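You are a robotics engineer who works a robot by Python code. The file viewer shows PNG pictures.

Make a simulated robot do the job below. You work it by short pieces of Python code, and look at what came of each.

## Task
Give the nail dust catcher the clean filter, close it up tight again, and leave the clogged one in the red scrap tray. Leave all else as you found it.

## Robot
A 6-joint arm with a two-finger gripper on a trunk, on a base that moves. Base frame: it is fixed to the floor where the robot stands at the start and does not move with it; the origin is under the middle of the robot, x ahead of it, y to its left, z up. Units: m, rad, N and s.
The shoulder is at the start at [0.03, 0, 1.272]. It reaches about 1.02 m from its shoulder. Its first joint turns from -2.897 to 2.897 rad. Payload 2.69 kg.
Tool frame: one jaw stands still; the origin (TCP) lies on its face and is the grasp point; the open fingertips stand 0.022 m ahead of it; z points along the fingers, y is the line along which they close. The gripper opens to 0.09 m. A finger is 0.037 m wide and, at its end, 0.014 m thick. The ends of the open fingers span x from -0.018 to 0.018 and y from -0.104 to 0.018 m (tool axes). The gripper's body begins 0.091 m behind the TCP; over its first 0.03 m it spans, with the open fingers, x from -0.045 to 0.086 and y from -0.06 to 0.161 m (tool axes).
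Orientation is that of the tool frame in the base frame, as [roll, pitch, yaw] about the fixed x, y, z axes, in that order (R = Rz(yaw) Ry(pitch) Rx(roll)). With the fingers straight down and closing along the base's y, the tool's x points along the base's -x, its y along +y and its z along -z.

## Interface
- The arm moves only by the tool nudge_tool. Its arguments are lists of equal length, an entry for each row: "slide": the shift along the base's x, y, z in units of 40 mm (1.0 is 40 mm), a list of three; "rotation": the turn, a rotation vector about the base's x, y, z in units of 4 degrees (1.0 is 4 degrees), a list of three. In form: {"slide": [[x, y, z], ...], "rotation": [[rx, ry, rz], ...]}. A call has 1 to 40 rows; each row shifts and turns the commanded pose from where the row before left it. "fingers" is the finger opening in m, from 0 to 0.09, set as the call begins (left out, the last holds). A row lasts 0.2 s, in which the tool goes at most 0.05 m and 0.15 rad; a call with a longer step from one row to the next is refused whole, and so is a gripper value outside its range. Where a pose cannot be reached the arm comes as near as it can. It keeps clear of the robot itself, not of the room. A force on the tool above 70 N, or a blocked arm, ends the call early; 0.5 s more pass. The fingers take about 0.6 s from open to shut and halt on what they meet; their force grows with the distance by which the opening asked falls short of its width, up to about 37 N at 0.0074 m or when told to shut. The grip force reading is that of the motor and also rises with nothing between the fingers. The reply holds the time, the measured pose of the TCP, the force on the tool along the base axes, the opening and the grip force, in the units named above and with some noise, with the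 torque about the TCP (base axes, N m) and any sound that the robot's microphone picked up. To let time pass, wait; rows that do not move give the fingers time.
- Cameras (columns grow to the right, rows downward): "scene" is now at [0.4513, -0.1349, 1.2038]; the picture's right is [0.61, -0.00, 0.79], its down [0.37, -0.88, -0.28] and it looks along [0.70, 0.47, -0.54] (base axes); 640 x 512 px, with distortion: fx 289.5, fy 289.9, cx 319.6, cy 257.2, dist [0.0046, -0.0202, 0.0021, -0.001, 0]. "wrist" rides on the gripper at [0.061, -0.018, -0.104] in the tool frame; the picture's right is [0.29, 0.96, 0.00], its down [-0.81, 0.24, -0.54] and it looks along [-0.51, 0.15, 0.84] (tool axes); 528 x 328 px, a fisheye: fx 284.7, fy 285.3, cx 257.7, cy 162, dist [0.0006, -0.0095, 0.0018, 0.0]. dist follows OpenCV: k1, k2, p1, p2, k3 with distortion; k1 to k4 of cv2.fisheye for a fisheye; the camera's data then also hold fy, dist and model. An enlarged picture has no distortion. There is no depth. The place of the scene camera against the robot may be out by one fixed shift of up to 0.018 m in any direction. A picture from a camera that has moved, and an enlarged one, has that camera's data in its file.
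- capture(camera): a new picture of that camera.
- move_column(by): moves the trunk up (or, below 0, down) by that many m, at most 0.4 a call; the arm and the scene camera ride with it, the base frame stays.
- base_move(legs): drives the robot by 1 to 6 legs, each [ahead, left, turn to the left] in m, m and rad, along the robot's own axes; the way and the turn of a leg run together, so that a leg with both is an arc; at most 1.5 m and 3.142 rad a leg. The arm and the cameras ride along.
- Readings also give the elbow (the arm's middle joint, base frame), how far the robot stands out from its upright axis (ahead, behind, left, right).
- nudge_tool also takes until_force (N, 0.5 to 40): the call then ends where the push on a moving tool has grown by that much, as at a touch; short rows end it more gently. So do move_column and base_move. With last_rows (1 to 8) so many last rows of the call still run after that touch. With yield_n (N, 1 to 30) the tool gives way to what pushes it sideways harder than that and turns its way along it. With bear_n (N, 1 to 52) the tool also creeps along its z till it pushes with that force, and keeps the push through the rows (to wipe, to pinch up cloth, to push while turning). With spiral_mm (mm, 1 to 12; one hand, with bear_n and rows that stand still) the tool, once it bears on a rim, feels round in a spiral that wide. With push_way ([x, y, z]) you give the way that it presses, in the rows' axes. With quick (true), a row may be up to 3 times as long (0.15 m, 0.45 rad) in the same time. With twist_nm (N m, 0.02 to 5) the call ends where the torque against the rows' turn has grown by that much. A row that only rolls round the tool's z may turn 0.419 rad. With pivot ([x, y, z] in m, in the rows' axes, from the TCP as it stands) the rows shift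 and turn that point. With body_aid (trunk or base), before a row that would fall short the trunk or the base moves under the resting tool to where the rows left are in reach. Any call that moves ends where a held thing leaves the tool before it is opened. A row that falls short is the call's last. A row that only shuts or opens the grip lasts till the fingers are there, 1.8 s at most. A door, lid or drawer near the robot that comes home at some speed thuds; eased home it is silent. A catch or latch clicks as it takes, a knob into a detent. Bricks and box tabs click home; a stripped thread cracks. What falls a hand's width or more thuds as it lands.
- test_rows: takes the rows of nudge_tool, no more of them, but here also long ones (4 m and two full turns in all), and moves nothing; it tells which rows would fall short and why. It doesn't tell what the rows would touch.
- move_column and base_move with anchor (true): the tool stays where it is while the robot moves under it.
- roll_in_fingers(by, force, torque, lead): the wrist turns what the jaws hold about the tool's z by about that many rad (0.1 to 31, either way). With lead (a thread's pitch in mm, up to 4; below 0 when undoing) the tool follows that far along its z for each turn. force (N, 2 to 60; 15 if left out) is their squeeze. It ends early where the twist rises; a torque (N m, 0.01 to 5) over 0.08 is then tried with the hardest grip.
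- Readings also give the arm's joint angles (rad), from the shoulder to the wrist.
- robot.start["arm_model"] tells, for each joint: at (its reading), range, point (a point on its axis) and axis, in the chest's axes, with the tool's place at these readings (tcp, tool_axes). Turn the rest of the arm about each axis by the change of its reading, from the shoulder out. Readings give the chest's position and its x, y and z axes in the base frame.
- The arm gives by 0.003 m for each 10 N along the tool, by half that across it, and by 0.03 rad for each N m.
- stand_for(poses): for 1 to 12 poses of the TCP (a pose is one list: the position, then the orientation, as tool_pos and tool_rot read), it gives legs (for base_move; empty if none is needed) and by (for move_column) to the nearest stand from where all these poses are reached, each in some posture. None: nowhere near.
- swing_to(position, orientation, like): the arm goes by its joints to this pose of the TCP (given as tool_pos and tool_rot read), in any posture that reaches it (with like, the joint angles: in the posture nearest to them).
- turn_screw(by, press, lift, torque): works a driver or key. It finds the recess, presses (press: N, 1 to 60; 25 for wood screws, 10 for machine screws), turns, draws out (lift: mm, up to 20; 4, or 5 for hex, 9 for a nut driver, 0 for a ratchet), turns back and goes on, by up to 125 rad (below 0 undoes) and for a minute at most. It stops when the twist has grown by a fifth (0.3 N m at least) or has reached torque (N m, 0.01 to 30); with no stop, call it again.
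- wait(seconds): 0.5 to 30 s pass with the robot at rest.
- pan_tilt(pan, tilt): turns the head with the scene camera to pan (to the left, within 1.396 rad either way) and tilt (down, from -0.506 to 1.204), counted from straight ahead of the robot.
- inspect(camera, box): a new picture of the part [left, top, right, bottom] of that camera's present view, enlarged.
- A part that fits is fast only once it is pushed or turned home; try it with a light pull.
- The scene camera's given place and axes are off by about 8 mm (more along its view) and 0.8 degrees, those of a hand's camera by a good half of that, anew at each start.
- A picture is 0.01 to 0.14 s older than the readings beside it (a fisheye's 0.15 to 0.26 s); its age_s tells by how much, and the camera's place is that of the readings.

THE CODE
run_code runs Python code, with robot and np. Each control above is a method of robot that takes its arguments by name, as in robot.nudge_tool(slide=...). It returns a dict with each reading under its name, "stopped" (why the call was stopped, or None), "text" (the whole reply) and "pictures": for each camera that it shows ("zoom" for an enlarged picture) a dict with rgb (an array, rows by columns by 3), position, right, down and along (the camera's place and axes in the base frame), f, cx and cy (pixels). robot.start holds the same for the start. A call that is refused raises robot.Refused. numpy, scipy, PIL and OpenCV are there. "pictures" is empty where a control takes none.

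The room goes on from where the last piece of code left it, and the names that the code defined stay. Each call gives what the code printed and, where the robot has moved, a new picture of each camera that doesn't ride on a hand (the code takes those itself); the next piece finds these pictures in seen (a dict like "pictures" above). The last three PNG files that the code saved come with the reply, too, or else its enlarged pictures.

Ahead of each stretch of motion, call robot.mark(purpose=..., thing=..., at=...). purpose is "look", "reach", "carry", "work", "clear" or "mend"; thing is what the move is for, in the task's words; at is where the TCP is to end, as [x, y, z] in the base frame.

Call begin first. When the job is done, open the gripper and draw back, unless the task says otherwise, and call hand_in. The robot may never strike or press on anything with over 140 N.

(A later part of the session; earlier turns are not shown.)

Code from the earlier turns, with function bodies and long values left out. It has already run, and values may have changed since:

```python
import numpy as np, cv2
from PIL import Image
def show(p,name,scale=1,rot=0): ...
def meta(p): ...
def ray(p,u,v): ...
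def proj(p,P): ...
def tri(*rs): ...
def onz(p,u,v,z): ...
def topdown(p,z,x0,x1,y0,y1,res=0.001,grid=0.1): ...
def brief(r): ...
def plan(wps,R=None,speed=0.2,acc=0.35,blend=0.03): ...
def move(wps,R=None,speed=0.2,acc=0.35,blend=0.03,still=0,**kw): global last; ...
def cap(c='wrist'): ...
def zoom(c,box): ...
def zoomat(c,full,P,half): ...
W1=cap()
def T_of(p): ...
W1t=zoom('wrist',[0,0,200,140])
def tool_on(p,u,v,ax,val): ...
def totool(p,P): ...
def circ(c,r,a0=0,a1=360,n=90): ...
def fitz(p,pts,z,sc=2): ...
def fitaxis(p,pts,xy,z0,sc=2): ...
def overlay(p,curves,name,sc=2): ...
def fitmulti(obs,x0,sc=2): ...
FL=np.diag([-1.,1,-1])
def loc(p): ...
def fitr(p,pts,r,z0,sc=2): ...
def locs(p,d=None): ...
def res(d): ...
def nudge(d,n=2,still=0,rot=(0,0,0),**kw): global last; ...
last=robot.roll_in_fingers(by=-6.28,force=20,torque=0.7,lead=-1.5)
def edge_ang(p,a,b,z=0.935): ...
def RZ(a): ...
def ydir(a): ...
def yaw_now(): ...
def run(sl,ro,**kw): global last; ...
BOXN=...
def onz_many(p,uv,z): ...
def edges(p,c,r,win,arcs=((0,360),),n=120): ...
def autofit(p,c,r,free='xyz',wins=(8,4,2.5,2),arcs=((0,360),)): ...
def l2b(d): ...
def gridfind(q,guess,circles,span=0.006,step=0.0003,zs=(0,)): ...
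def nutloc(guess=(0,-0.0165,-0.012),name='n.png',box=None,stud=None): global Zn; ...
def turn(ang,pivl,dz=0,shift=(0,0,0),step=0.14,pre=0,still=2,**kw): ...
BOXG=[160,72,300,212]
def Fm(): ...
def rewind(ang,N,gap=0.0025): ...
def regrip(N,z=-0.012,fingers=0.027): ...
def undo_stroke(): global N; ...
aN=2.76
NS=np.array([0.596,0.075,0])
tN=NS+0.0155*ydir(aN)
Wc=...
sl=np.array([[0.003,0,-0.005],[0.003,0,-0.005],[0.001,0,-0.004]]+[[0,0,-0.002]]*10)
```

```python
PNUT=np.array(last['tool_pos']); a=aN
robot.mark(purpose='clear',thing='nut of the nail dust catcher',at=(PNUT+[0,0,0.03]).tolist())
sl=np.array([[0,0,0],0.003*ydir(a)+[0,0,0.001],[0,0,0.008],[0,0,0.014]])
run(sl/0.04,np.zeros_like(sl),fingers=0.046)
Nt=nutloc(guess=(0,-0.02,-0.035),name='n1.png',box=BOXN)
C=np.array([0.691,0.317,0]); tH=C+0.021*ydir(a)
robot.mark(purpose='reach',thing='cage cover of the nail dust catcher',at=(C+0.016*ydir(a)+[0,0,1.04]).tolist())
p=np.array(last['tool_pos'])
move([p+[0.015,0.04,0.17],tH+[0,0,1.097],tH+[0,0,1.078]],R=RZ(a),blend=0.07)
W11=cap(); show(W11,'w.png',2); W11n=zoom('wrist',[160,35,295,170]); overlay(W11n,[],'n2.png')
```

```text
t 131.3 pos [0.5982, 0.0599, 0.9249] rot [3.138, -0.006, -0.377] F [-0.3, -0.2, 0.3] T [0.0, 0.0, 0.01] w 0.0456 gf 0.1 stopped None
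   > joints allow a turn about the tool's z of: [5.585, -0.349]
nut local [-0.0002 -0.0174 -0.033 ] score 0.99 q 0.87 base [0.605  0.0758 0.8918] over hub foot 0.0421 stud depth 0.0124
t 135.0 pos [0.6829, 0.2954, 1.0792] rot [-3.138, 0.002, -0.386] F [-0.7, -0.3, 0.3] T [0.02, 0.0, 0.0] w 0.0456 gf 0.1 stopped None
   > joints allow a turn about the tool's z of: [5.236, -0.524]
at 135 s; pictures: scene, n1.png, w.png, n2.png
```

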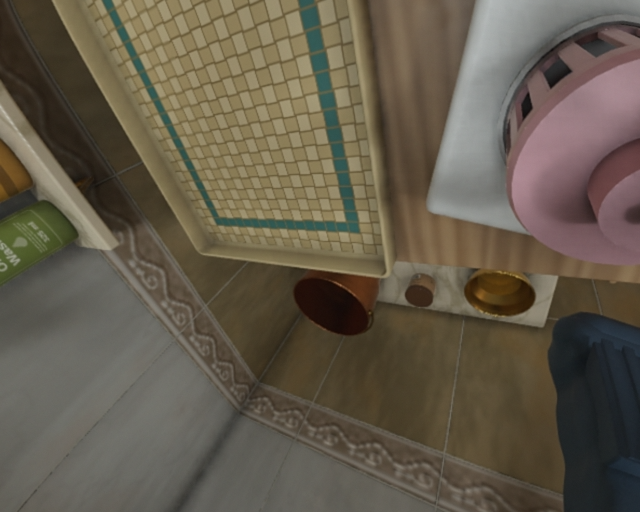

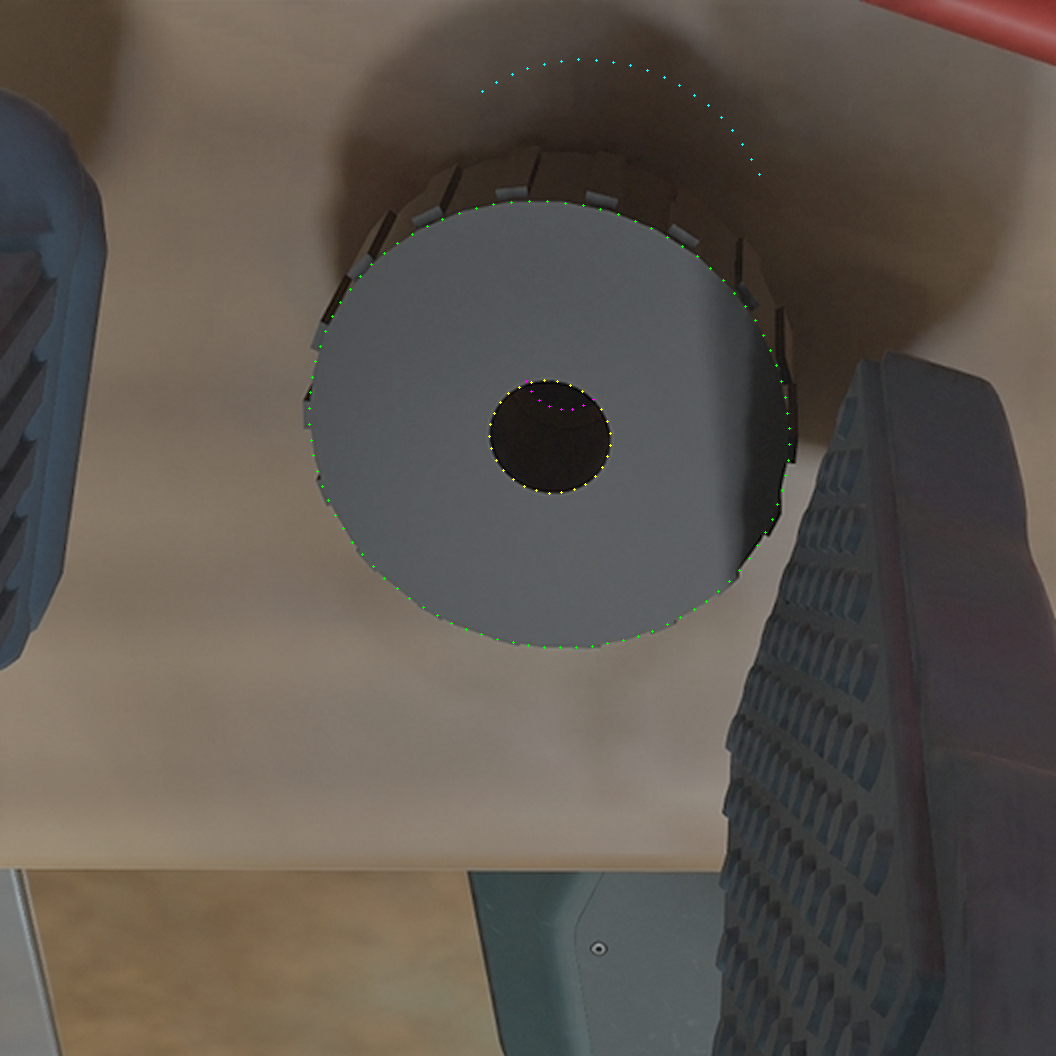

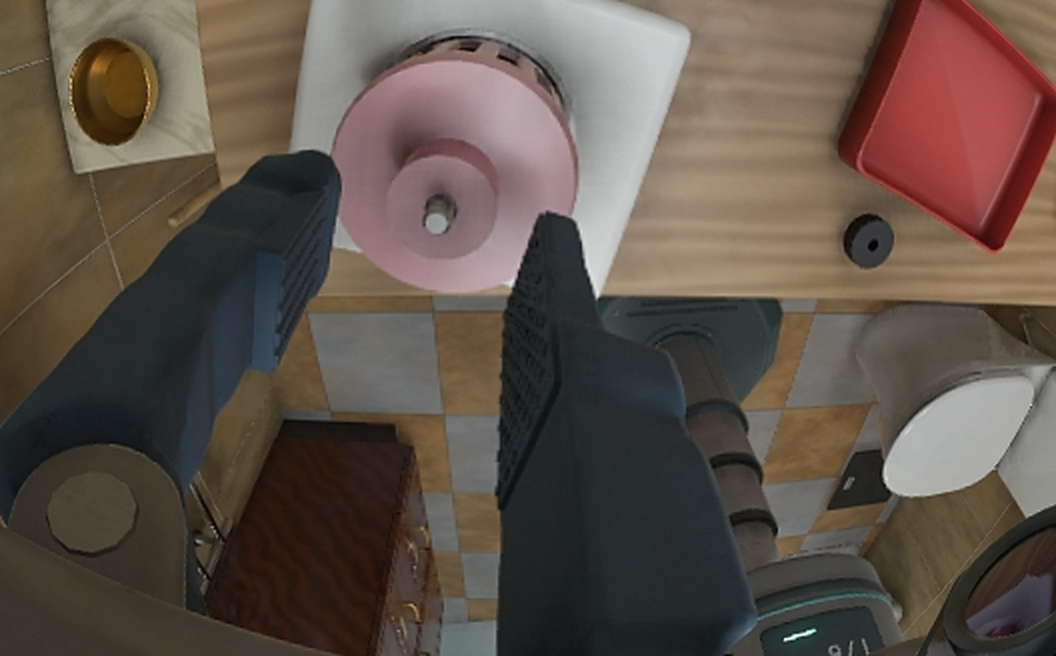

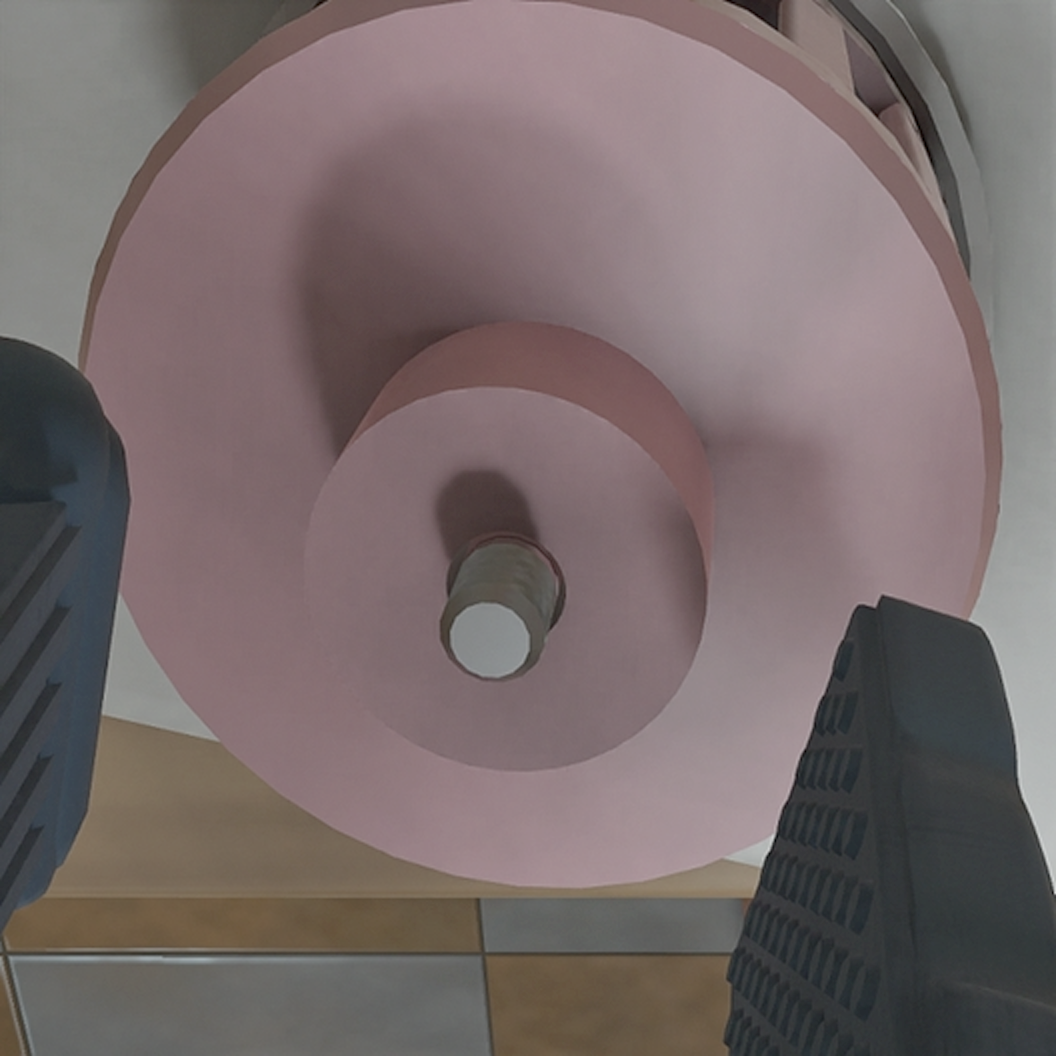

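```python
q=loc(W11n); RH=0.016
ht=[(305,560),(320,490),(360,428),(420,396),(490,386),(570,402),(640,445),(690,515),(707,600),(680,690),(610,752),(520,772),(430,752)]
H,e=fitr(q,ht,RH,-0.05); print(H,e)
H=autofit(q,H,RH,wins=(3,2,2))[0][:3]; print('hub top',H)
print('hole',autofit(q,H,0.0047,'r',wins=(3,2),arcs=((80,260),)))
print('foot',autofit(q,H+[0,0,-0.02],RH,'z',wins=(8,3,2),arcs=((125,235),)))
print('cage top',autofit(q,H+[0,0,-0.022],0.0394,'zr',wins=(8,4,3)))
print('stud tip',fitr(q,[(450,635),(490,602),(530,640),(492,679),(460,612),(520,665)],0.003,-0.04), fitaxis(q,[(450,635),(490,602),(530,640),(492,679),(460,612),(520,665)],H[:2],-0.04))
def tobase(p,l):
    R,t=T_of(p); return t+R@FL@np.array(l[:3])
print('base',tobase(W11n,H),'device yaw',edge_ang(W11,(688,55),(602,280)),edge_ang(W11,(310,5),(290,148)))
def hubloc(guess,name='n.png',box=None):
    global Zn
    Zn=zoom('wrist',box or BOXG); q=loc(Zn)
    c,sc=gridfind(q,guess,[(RH,0,110,250),(RH,0,-60,60),(RH,-0.02,130,230)],span=0.006,zs=(-0.004,-0.002,0,0.002,0.004))
    x,ql=autofit(q,c,RH,wins=(4,3,2,2))
    if name: overlay(q,[circ(x[:3],RH),circ(x[:3],0.0047,n=30),circ(x[:3]+[0,0,-0.02],RH,130,230,20)],name)
    print('hub local',x[:3],'score %.2f q %.2f'%(sc,ql),'base',tobase(Zn,x)); return x[:3]
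zt=-0.0095
if np.abs(H-[0,-0.021,-0.047]).max()<0.006:
    p=np.array(last['tool_pos'])
    move([p+l2b([H[0],H[1]+0.0195,H[2]-zt+0.012]),p+l2b([H[0],H[1]+0.016,H[2]-zt])],speed=0.06,blend=0.01)
    H=hubloc([0,-0.017,zt])
```

```text
[ 0.     -0.0229 -0.048 ] 0.00033070660348575795
hub top [ 0.0003 -0.0229 -0.0488]
hole (array([ 0.0003, -0.0229, -0.0488,  0.0047]), 0.9)
foot (array([ 0.0003, -0.0229, -0.0688,  0.016 ]), 1.0)
cage top (array([ 0.0003, -0.0229, -0.0718,  0.04  ]), 0.5486725663716814)
stud tip (array([-0.0001, -0.0229, -0.037 ]), np.float64(9.725500465702528e-05)) (array([-0.0382,  0.003 ]), np.float64(0.00011945202886171546))
base [0.6912 0.3169 1.0305] device yaw 158.84906117026182 160.40668212874735
t 136.3 pos [0.6851, 0.3012, 1.039] rot [-3.14, 0.002, -0.386] F [0.7, -0.2, 0.1] T [-0.02, -0.05, -0.03] w 0.0456 gf 0.0 stopped None
   > joints allow a turn about the tool's z of: [5.236, -0.698]
hub local [-0.0004 -0.0174 -0.0111] score 0.88 q 0.98 base [0.692  0.3172 1.0279]
at 136 s; pictures: scene, n.png
```

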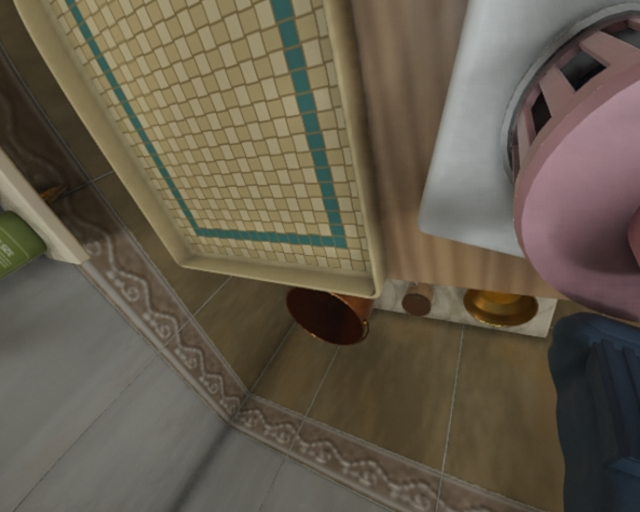

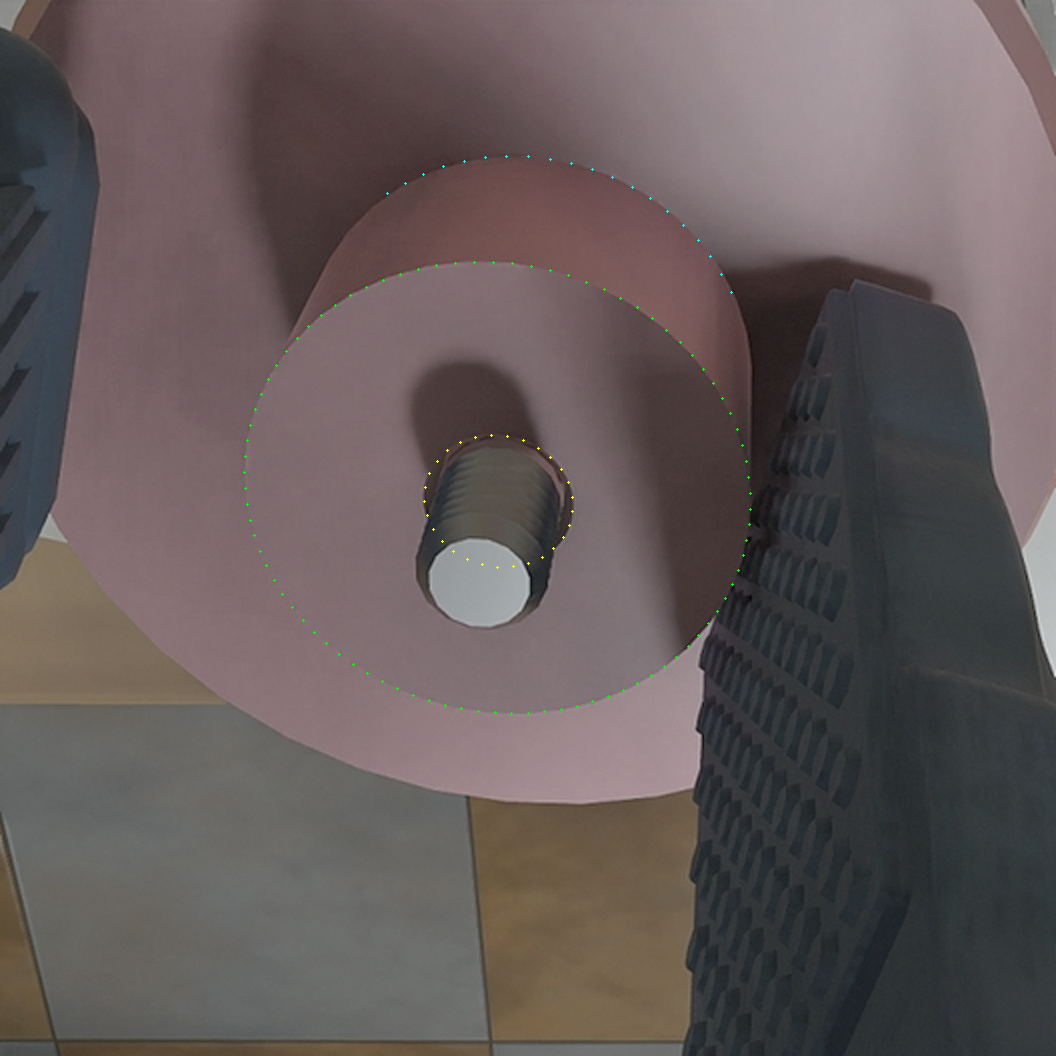

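```python
nudge(l2b([0,H[1]+0.0148,-0.001]),n=1,still=2,fingers=0.025)
H=hubloc([0,-0.015,-0.0105],name='n0.png'); PH0=np.array(last['tool_pos']); ZH0=Zn; WH0=cap(); WH0d=zoom('wrist',[110,0,380,230])
CS=np.array([0.640,0.175,0]); tC=CS+0.0146*ydir(a)
robot.mark(purpose='carry',thing='cage cover of the nail dust catcher',at=(tC+[0,0,0.981]).tolist())
F=Fm()
if np.linalg.norm(F)<8:
    sl=np.array([[0,0,0.005]]*8); sl[0,:2]+=F[:2]*0.0003
    run(sl/0.04,np.zeros_like(sl),until_force=9)
    H=hubloc(H,name='n1.png'); Wc=cap(); show(Wc,'w.png',2)
```

```text
t 137.2 pos [0.6841, 0.3043, 1.0385] rot [3.14, 0.005, -0.386] F [0.0, -2.5, 0.2] T [-0.06, 0.0, 0.02] w 0.031 gf 29.4 stopped None
   > mean force: [-0.84, -0.8, 0.08]
   > joints allow a turn about the tool's z of: [5.236, -0.698]
hub local [-0.0007 -0.0157 -0.0085] score 0.94 q 0.98 base [0.6906 0.3186 1.03  ]
t 139.3 pos [0.6848, 0.3057, 1.0779] rot [-3.135, 0.004, -0.386] F [-0.7, 0.1, -1.4] T [-0.03, -0.01, 0.03] w 0.031 gf 29.1 stopped None
   > joints allow a turn about the tool's z of: [5.236, -0.698]
hub local [-0.0007 -0.0157 -0.0084] score 0.98 q 0.96 base [0.6914 0.32   1.0696]
at 139 s; pictures: scene, n0.png, n1.png, w.png
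```

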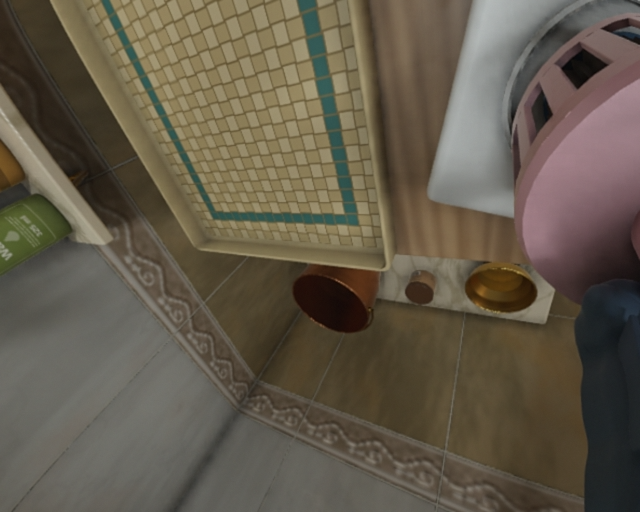

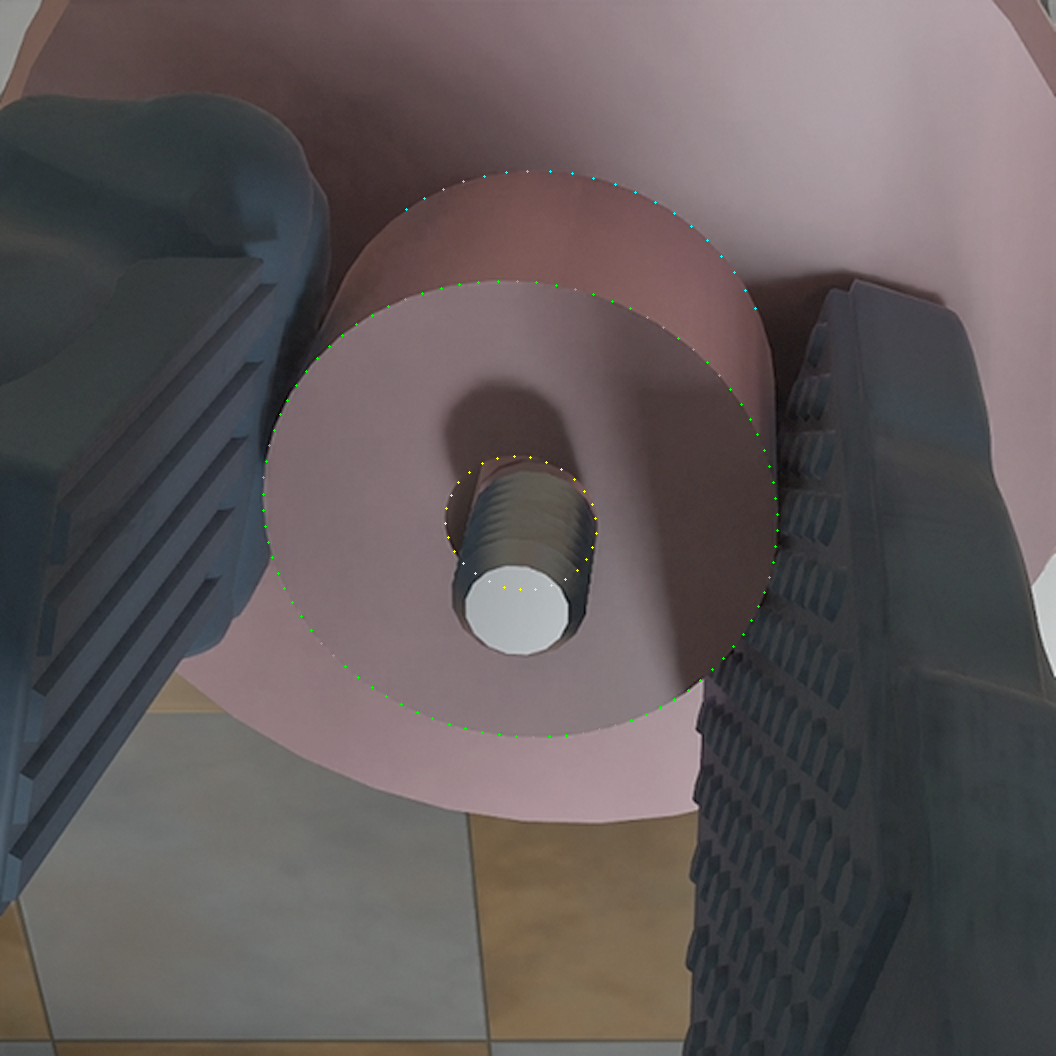

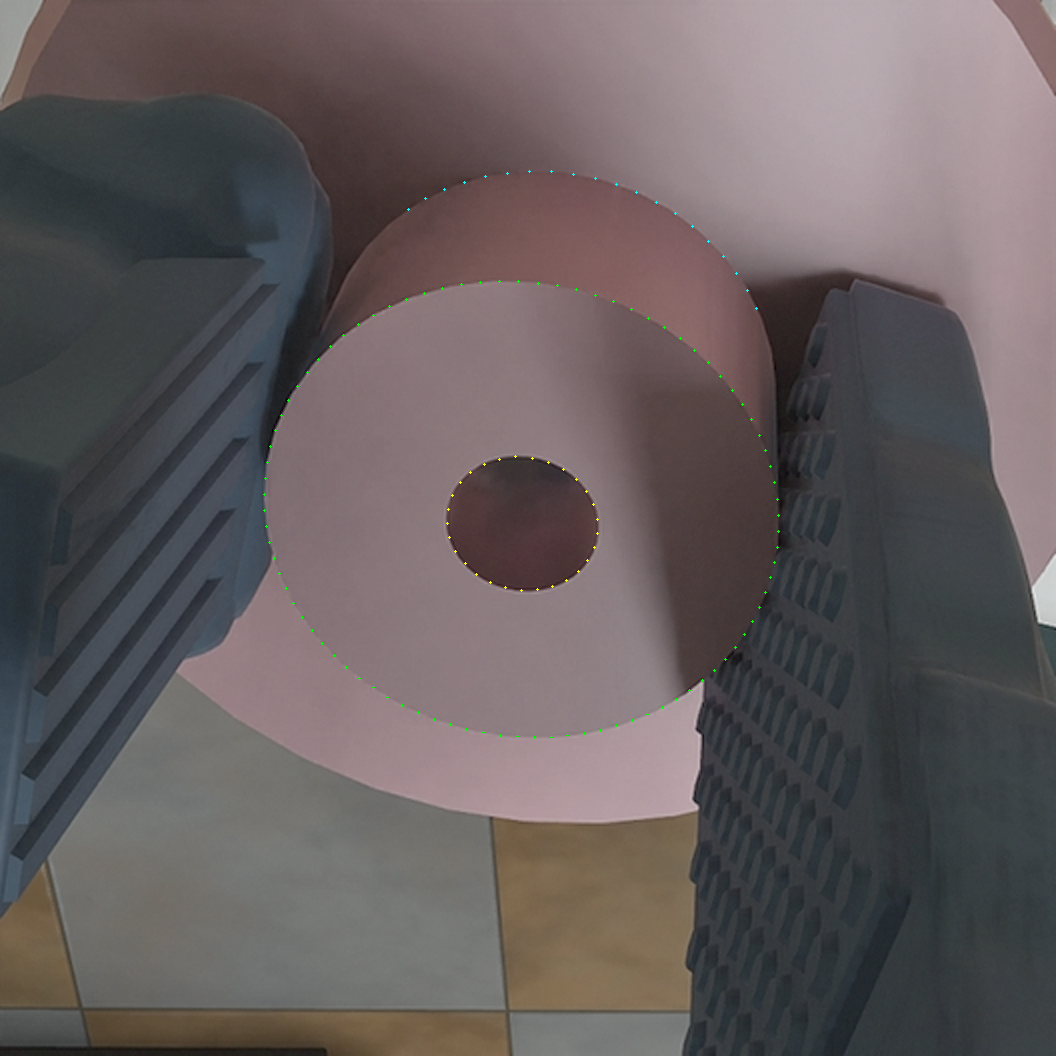

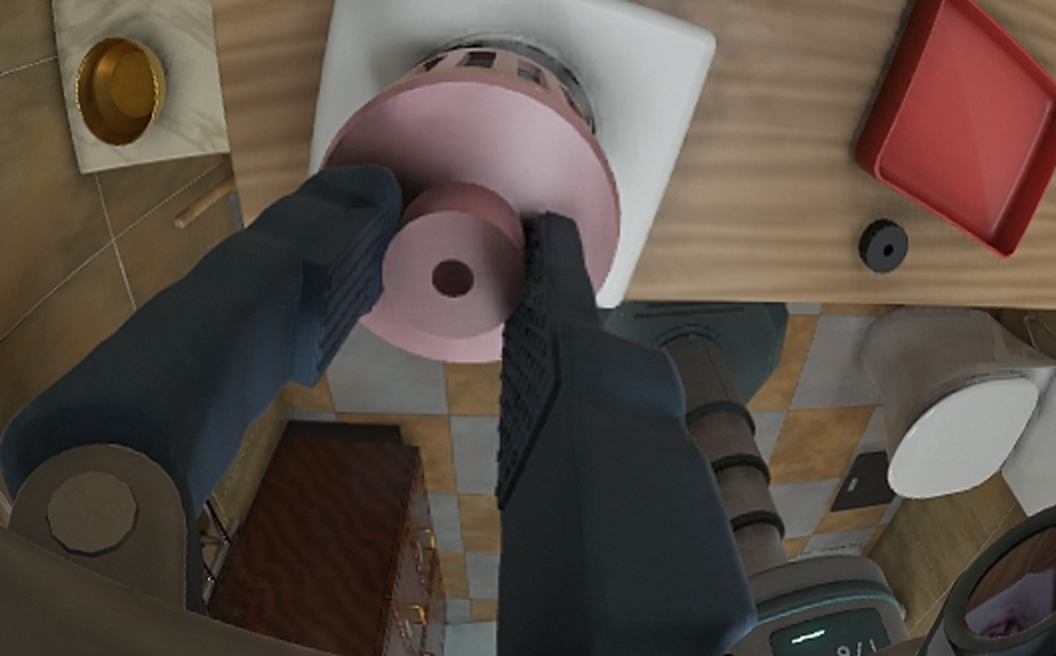

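```python
WH1=Wc; WH1d=zoom('wrist',[110,0,380,230]); SH1=cap('scene')
A,B=onz(Wc,358,20,0.931),onz(Wc,310,151,0.931); Tc=onz(Wc,438,87,0.903); E1,E2=onz(Wc,330,150.5,0.876),onz(Wc,480,152,0.876)
def dline(P,A,B): d=(B-A)[:2]/np.linalg.norm((B-A)[:2]); v=(P-A)[:2]; return abs(d[0]*v[1]-d[1]*v[0])
ds=[dline(CS,A,B),np.linalg.norm((CS-Tc)[:2]),dline(CS,E1,E2)]; print(A,B,Tc,ds)
if min(ds)>0.06:
    p=np.array(last['tool_pos'])
    sl,ro=plan([[p[0],p[1],1.178],tC+[0,0,1.178],tC+[0,0,0.995]],RZ(a),speed=0.16,blend=0.028)
    tr=robot.test_rows(slide=sl.tolist(),rotation=ro.tolist())['text']; print(tr)
    if tr.startswith('every'):
        run(sl,ro)
        Wc=cap(); show(Wc,'w.png',2)
        ZS=zoom('wrist',[0,0,200,220]); overlay(ZS,[],'z.png')
```

```text
[0.7288 0.2154 0.931 ] [0.5991 0.2617 0.931 ] [0.6557 0.103  0.903 ] [np.float64(0.06787507539563342), np.float64(0.07372476095306524), np.float64(0.07937452984018079)]
every row is in reach
t 142.9 pos [0.6357, 0.1608, 0.9943] rot [3.138, 0.002, -0.385] F [-0.4, -0.1, -0.1] T [0.0, 0.03, 0.0] w 0.031 gf 29.1 stopped None
   > joints allow a turn about the tool's z of: [5.411, -0.524]
at 143 s; pictures: scene, w.png, z.png
```

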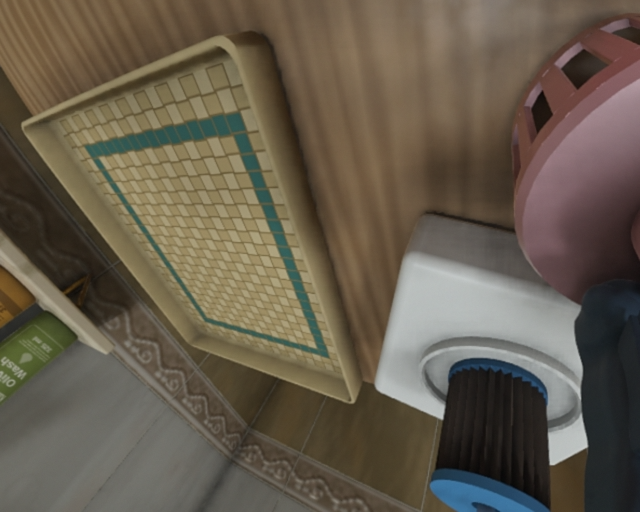

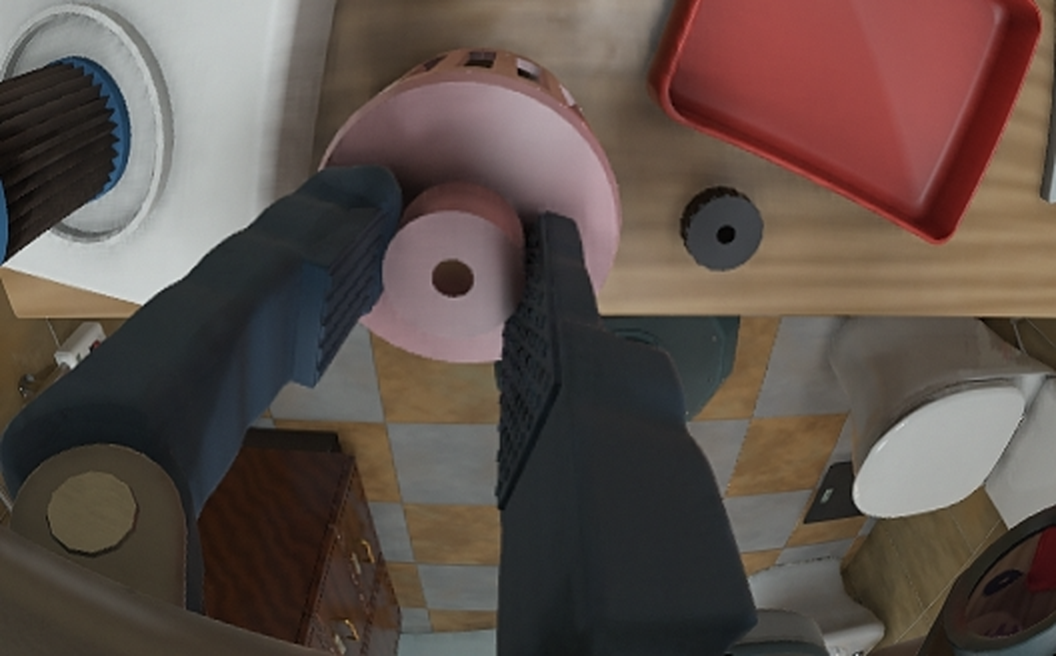

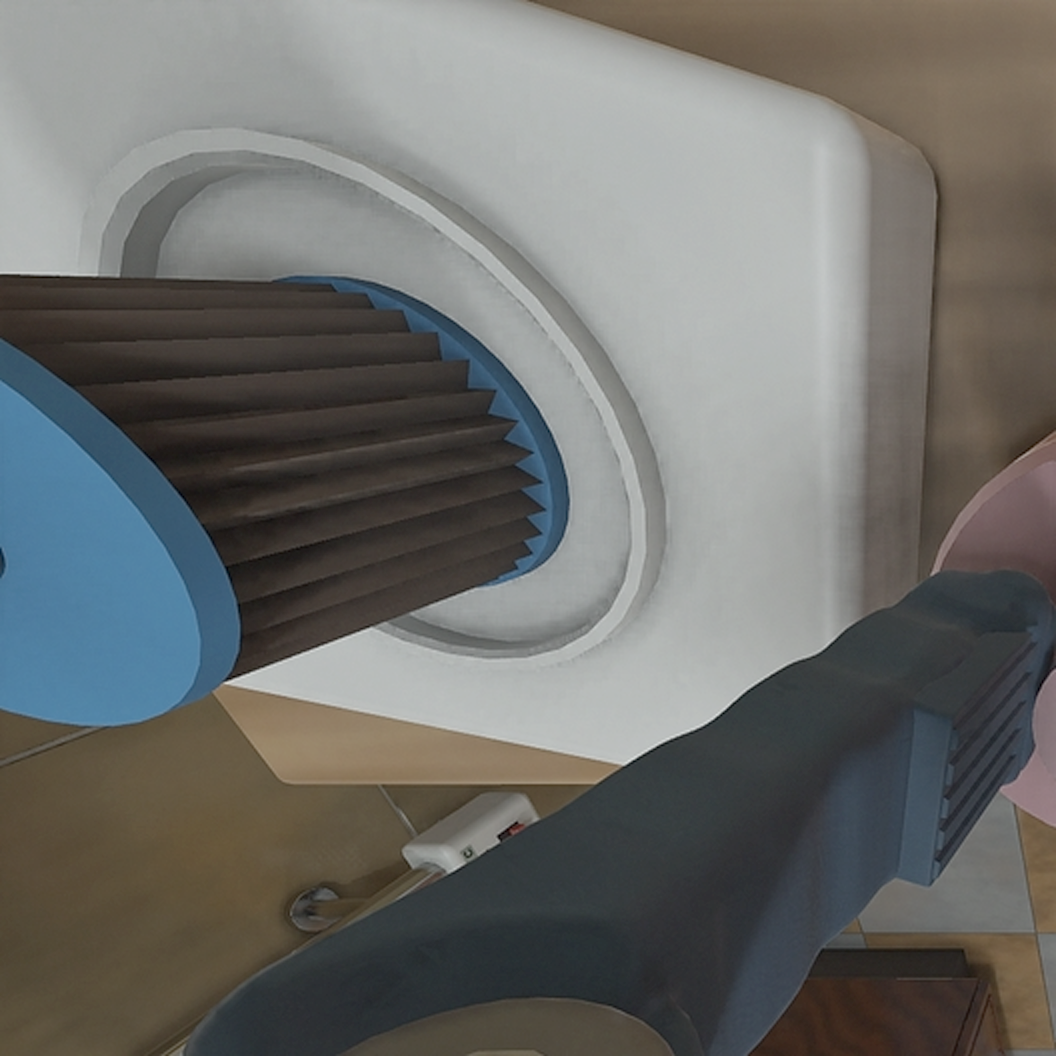

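```python
sl=np.array([[0,0,-0.004]]*2+[[0,0,-0.002]]*10)
run(sl/0.04,np.zeros_like(sl),until_force=2.5)
H=hubloc(H,name='n1.png'); PCAGE=np.array(last['tool_pos'])
print('filter r', fitz(W1t,[(60,418),(120,470),(155,530),(145,578),(110,584),(50,568),(5,535),(15,400)],0.95))
if last['stopped'] and abs(PCAGE[2]-0.979)<0.008:
    robot.mark(purpose='clear',thing='cage cover of the nail dust catcher',at=(PCAGE+[0,0,0.03]).tolist())
    sl=np.array([[0,0,0],0.003*ydir(a)+[0,0,0.001],[0,0,0.009],[0,0,0.016]])
    run(sl/0.04,np.zeros_like(sl),fingers=0.046)
    Ht=hubloc([0,-0.018,-0.034],name='n1.png',box=BOXN); CAGE=tobase(Zn,Ht)
    C=np.array([0.691,0.3175,0]); tF=C+0.035*ydir(a)
    robot.mark(purpose='reach',thing='clogged filter',at=(C+0.028*ydir(a)+[0,0,0.997]).tolist())
    p=np.array(last['tool_pos'])
    move([p+[0,0.005,0.092],tF+[0,0,1.097],tF+[0,0,1.05]],R=RZ(a),blend=0.04,fingers=0.074)
    W12=cap(); show(W12,'w.png',2); BOXF=[115,20,305,210]; W12n=zoom('wrist',BOXF); overlay(W12n,[],'n2.png')
```

```text
t 144.6 pos [0.6337, 0.1629, 0.9828] rot [3.136, 0.002, -0.385] F [0.0, -0.1, -0.5] T [-0.03, 0.0, 0.04] w 0.031 gf 29.3 stopped stopped in row 6: the force on the tool changed by as much as was asked; the commanded pose now lies on the row's line, as far along as the tool got
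   > joints allow a turn about the tool's z of: [5.411, -0.524]
   > stopped in row 6: the force on the tool changed by as much as was asked; the commanded pose now lies on the row's line, as far along as the tool got
hub local [-0.0008 -0.0157 -0.0084] score 0.82 q 0.95 base [0.6403 0.1771 0.9743]
filter r (array([ 0.684 , -0.2049,  0.95  ]), np.float64(0.028987867001052763), np.float64(0.0009274789861983893))
t 146.3 pos [0.6339, 0.1571, 1.0093] rot [3.136, 0.002, -0.385] F [0.8, 0.4, -0.3] T [0.01, -0.01, 0.02] w 0.0458 gf 0.0 stopped None
   > joints allow a turn about the tool's z of: [5.411, -0.524]
hub local [ 0.0009 -0.0199 -0.0329] score 0.81 q 0.97 base [0.6404 0.1758 0.9763]
t 148.7 pos [0.6783, 0.2857, 1.0482] rot [3.136, -0.001, -0.382] F [-0.1, 0.1, 0.0] T [0.01, -0.01, 0.02] w 0.0739 gf 0.0 stopped None
   > joints allow a turn about the tool's z of: [5.236, -0.524]
at 149 s; pictures: scene, n1.png, w.png, n2.png
```

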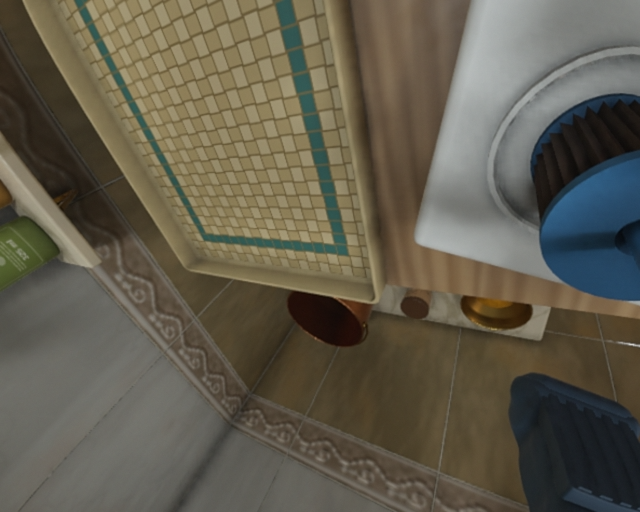

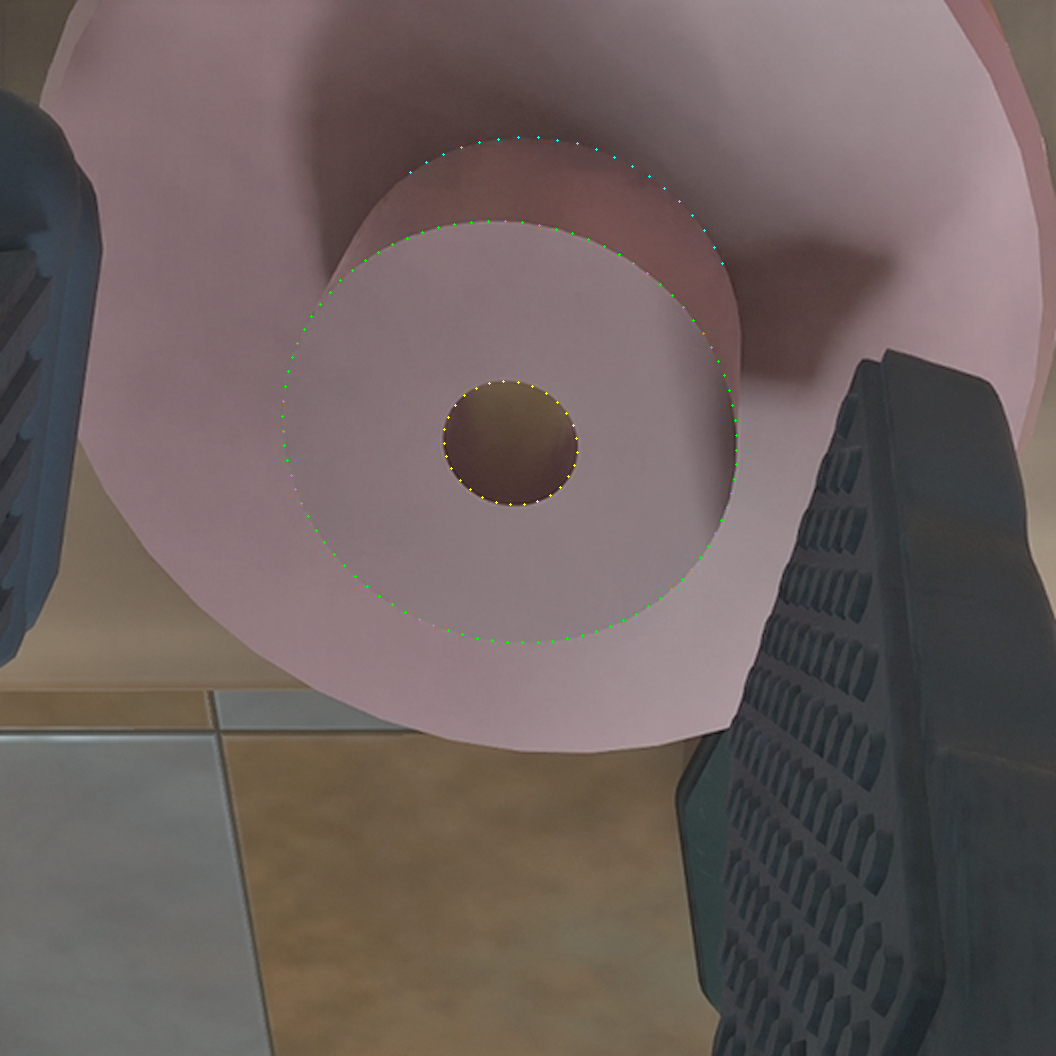

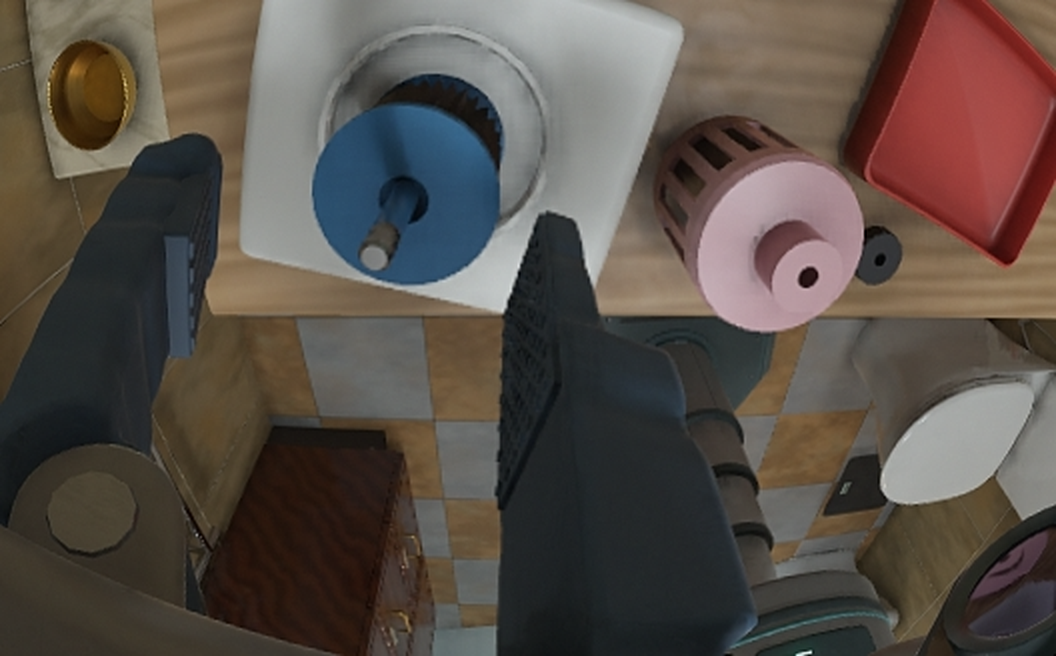

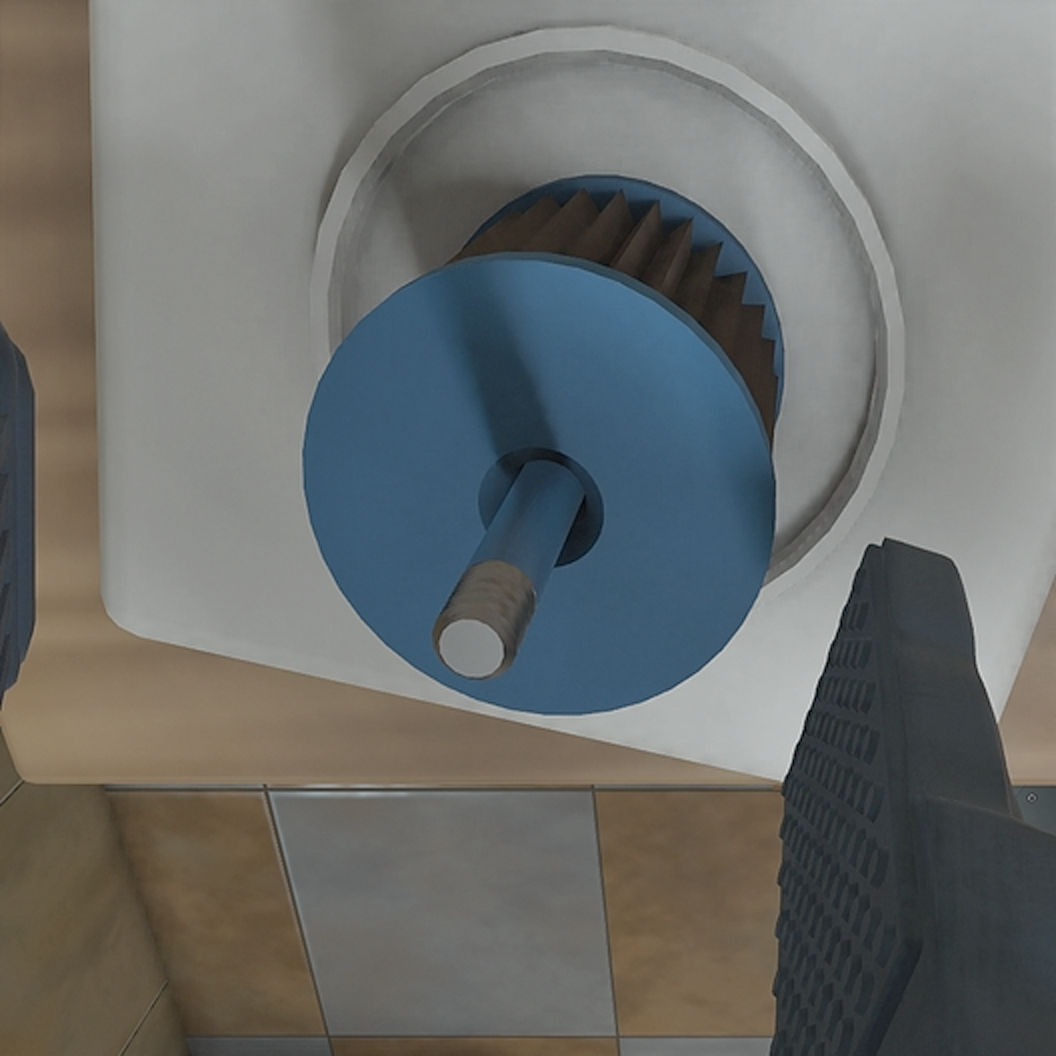

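```python
q=loc(W12n)
ft=[(304,460),(320,375),(375,305),(450,265),(520,258),(610,278),(700,340),(755,420),(773,510),(760,600),(700,670),(620,708),(550,714),(400,660),(330,565)]
fz=[(0,378),(80,445),(150,525),(190,595),(200,650),(182,700),(120,725),(50,720),(5,710)]
print('filter top',fitmulti([(W12n,ft),(ZS,fz)],[0.691,0.318,1.0,0.029]))
ro_=[(310,305),(330,200),(400,100),(500,42),(590,26),(700,48),(800,115),(870,210),(905,330),(895,440),(850,520),(790,575)]
rz=[(103,255),(130,185),(210,128),(300,140),(420,195),(540,300),(620,430),(648,540),(625,615),(570,650),(490,660),(410,640)]
x,e=fitmulti([(W12n,ro_),(ZS,rz)],[0.691,0.318,0.94,0.046]); print('ring',x,e)
for r in (0.046,0.047,0.048): print(r,autofit(q,fitr(q,ro_,r,-0.11)[0],r,wins=(2,1.5),arcs=((50,275),)))
for r in (0.028,0.029,0.030):
    f=autofit(q,fitr(q,ft,r,-0.05)[0],r,wins=(2,1.5)); print(r,f,tobase(W12n,f[0]),autofit(q,f[0][:3],0.0075,'r',wins=(4,2),arcs=((20,280),)))
tip=[(440,645),(471,619),(504,648),(473,679),(449,626),(497,668)]
print('stud tip',fitr(q,tip,0.003,-0.01),fitz(q,tip,1.0415-W12n['tp'][2]))
```

```text
filter top (array([0.6904, 0.3163, 0.9972, 0.0278]), np.float64(0.0009973905478294492))
ring [0.6919 0.315  0.933  0.046 ] 0.0015004669411742347
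0.046 (array([-0.0005, -0.0338, -0.11  ,  0.046 ]), 0.96)
0.047 (array([ 0.0009, -0.0341, -0.1146,  0.047 ]), 0.96)
0.048 (array([ 0.0022, -0.0344, -0.1192,  0.048 ]), 0.96)
0.028 (array([ 0.0013, -0.0342, -0.0509,  0.028 ]), 0.9583333333333334) [0.6898 0.3177 0.9971] (array([ 0.0013, -0.0342, -0.0509,  0.0075]), 0.9883720930232558)
0.029 (array([ 0.0036, -0.0348, -0.0564,  0.029 ]), 0.9583333333333334) [0.6879 0.319  0.9916] (array([ 0.0036, -0.0348, -0.0564,  0.0077]), 0.9883720930232558)
0.03 (array([ 0.0058, -0.0353, -0.0619,  0.03  ]), 0.9583333333333334) [0.686  0.3203 0.986 ] (array([ 0.0058, -0.0353, -0.0619,  0.008 ]), 0.9883720930232558)
stud tip (array([ 0.0001, -0.034 , -0.0101]), np.float64(0.00013117013155783874)) (array([-0.0017, -0.0335, -0.0067]), np.float64(0.0029083391119999595), np.float64(0.00012489456446068128))
at 149 s; pictures: none, as the robot has not moved
```

```python
RF=0.028; BOXF2=[105,60,305,260]
def filtloc(guess,name='n.png',box=None,span=0.007):
    global Zn
    Zn=zoom('wrist',box or BOXF2); q=loc(Zn)
    c,sc=gridfind(q,guess,[(RF,0,110,250),(RF,0,-70,70),(0.0075,0,40,290)],span=span,zs=(-0.006,-0.004,-0.002,0,0.002,0.004,0.006))
    x,ql=autofit(q,c,RF,wins=(2.5,2,1.5),arcs=((-75,70),(105,255)))
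    h,qh=autofit(q,x[:3],0.0075,'xy',wins=(3,2),arcs=((40,290),))
    if name: overlay(q,[circ(x[:3],RF),circ(x[:3],0.0075,n=30),circ(x[:3]+[0,0,-0.066],RF,130,230,20)],name)
    print('filter local',x[:3],'hole',h[:2],'score %.2f q %.2f'%(sc,ql),'base',tobase(Zn,x)); return x[:3]
Fl=np.array([0.0013,-0.0342,-0.0509]); zt=0.0
p=np.array(last['tool_pos'])
move([p+l2b([Fl[0],Fl[1]+0.0325,Fl[2]-zt+0.012]),p+l2b([Fl[0],Fl[1]+0.0285,Fl[2]-zt])],speed=0.07,blend=0.01)
Fl=filtloc([0,-0.0295,0],name='n0.png')
if np.abs(Fl-[0,-0.029,0]).max()<0.004:
    nudge(l2b([0,min(0,Fl[1]+0.0275),0]),n=1,still=2,fingers=0.051)
    Fl=filtloc([0,-0.028,0],name='n1.png'); PF0=np.array(last['tool_pos']); FL0=Fl
    WF0=zoom('wrist',[90,0,330,240]); overlay(WF0,[],'n2.png')
```

```text
t 150.1 pos [0.6786, 0.2935, 0.9985] rot [3.136, -0.001, -0.382] F [0.3, 0.3, 0.0] T [0.01, 0.01, 0.0] w 0.0739 gf 0.0 stopped None
   > joints allow a turn about the tool's z of: [5.236, -0.524]
filter local [-0.0016 -0.0283 -0.0007] hole [-0.0016 -0.0283] score 0.99 q 0.93 base [0.6906 0.3191 0.9977]
t 151.5 pos [0.6795, 0.2933, 0.9995] rot [-3.139, -0.003, -0.381] F [0.0, -0.5, 2.3] T [0.02, -0.04, 0.01] w 0.056 gf 21.9 stopped None
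   > mean force: [0.1, -0.96, 1.49]
   > joints allow a turn about the tool's z of: [5.236, -0.524]
filter local [-0.0014 -0.0276  0.0012] hole [-0.0014 -0.0277] score 0.98 q 0.94 base [0.691  0.3184 1.0008]
at 152 s; pictures: scene, n0.png, n1.png, n2.png
```

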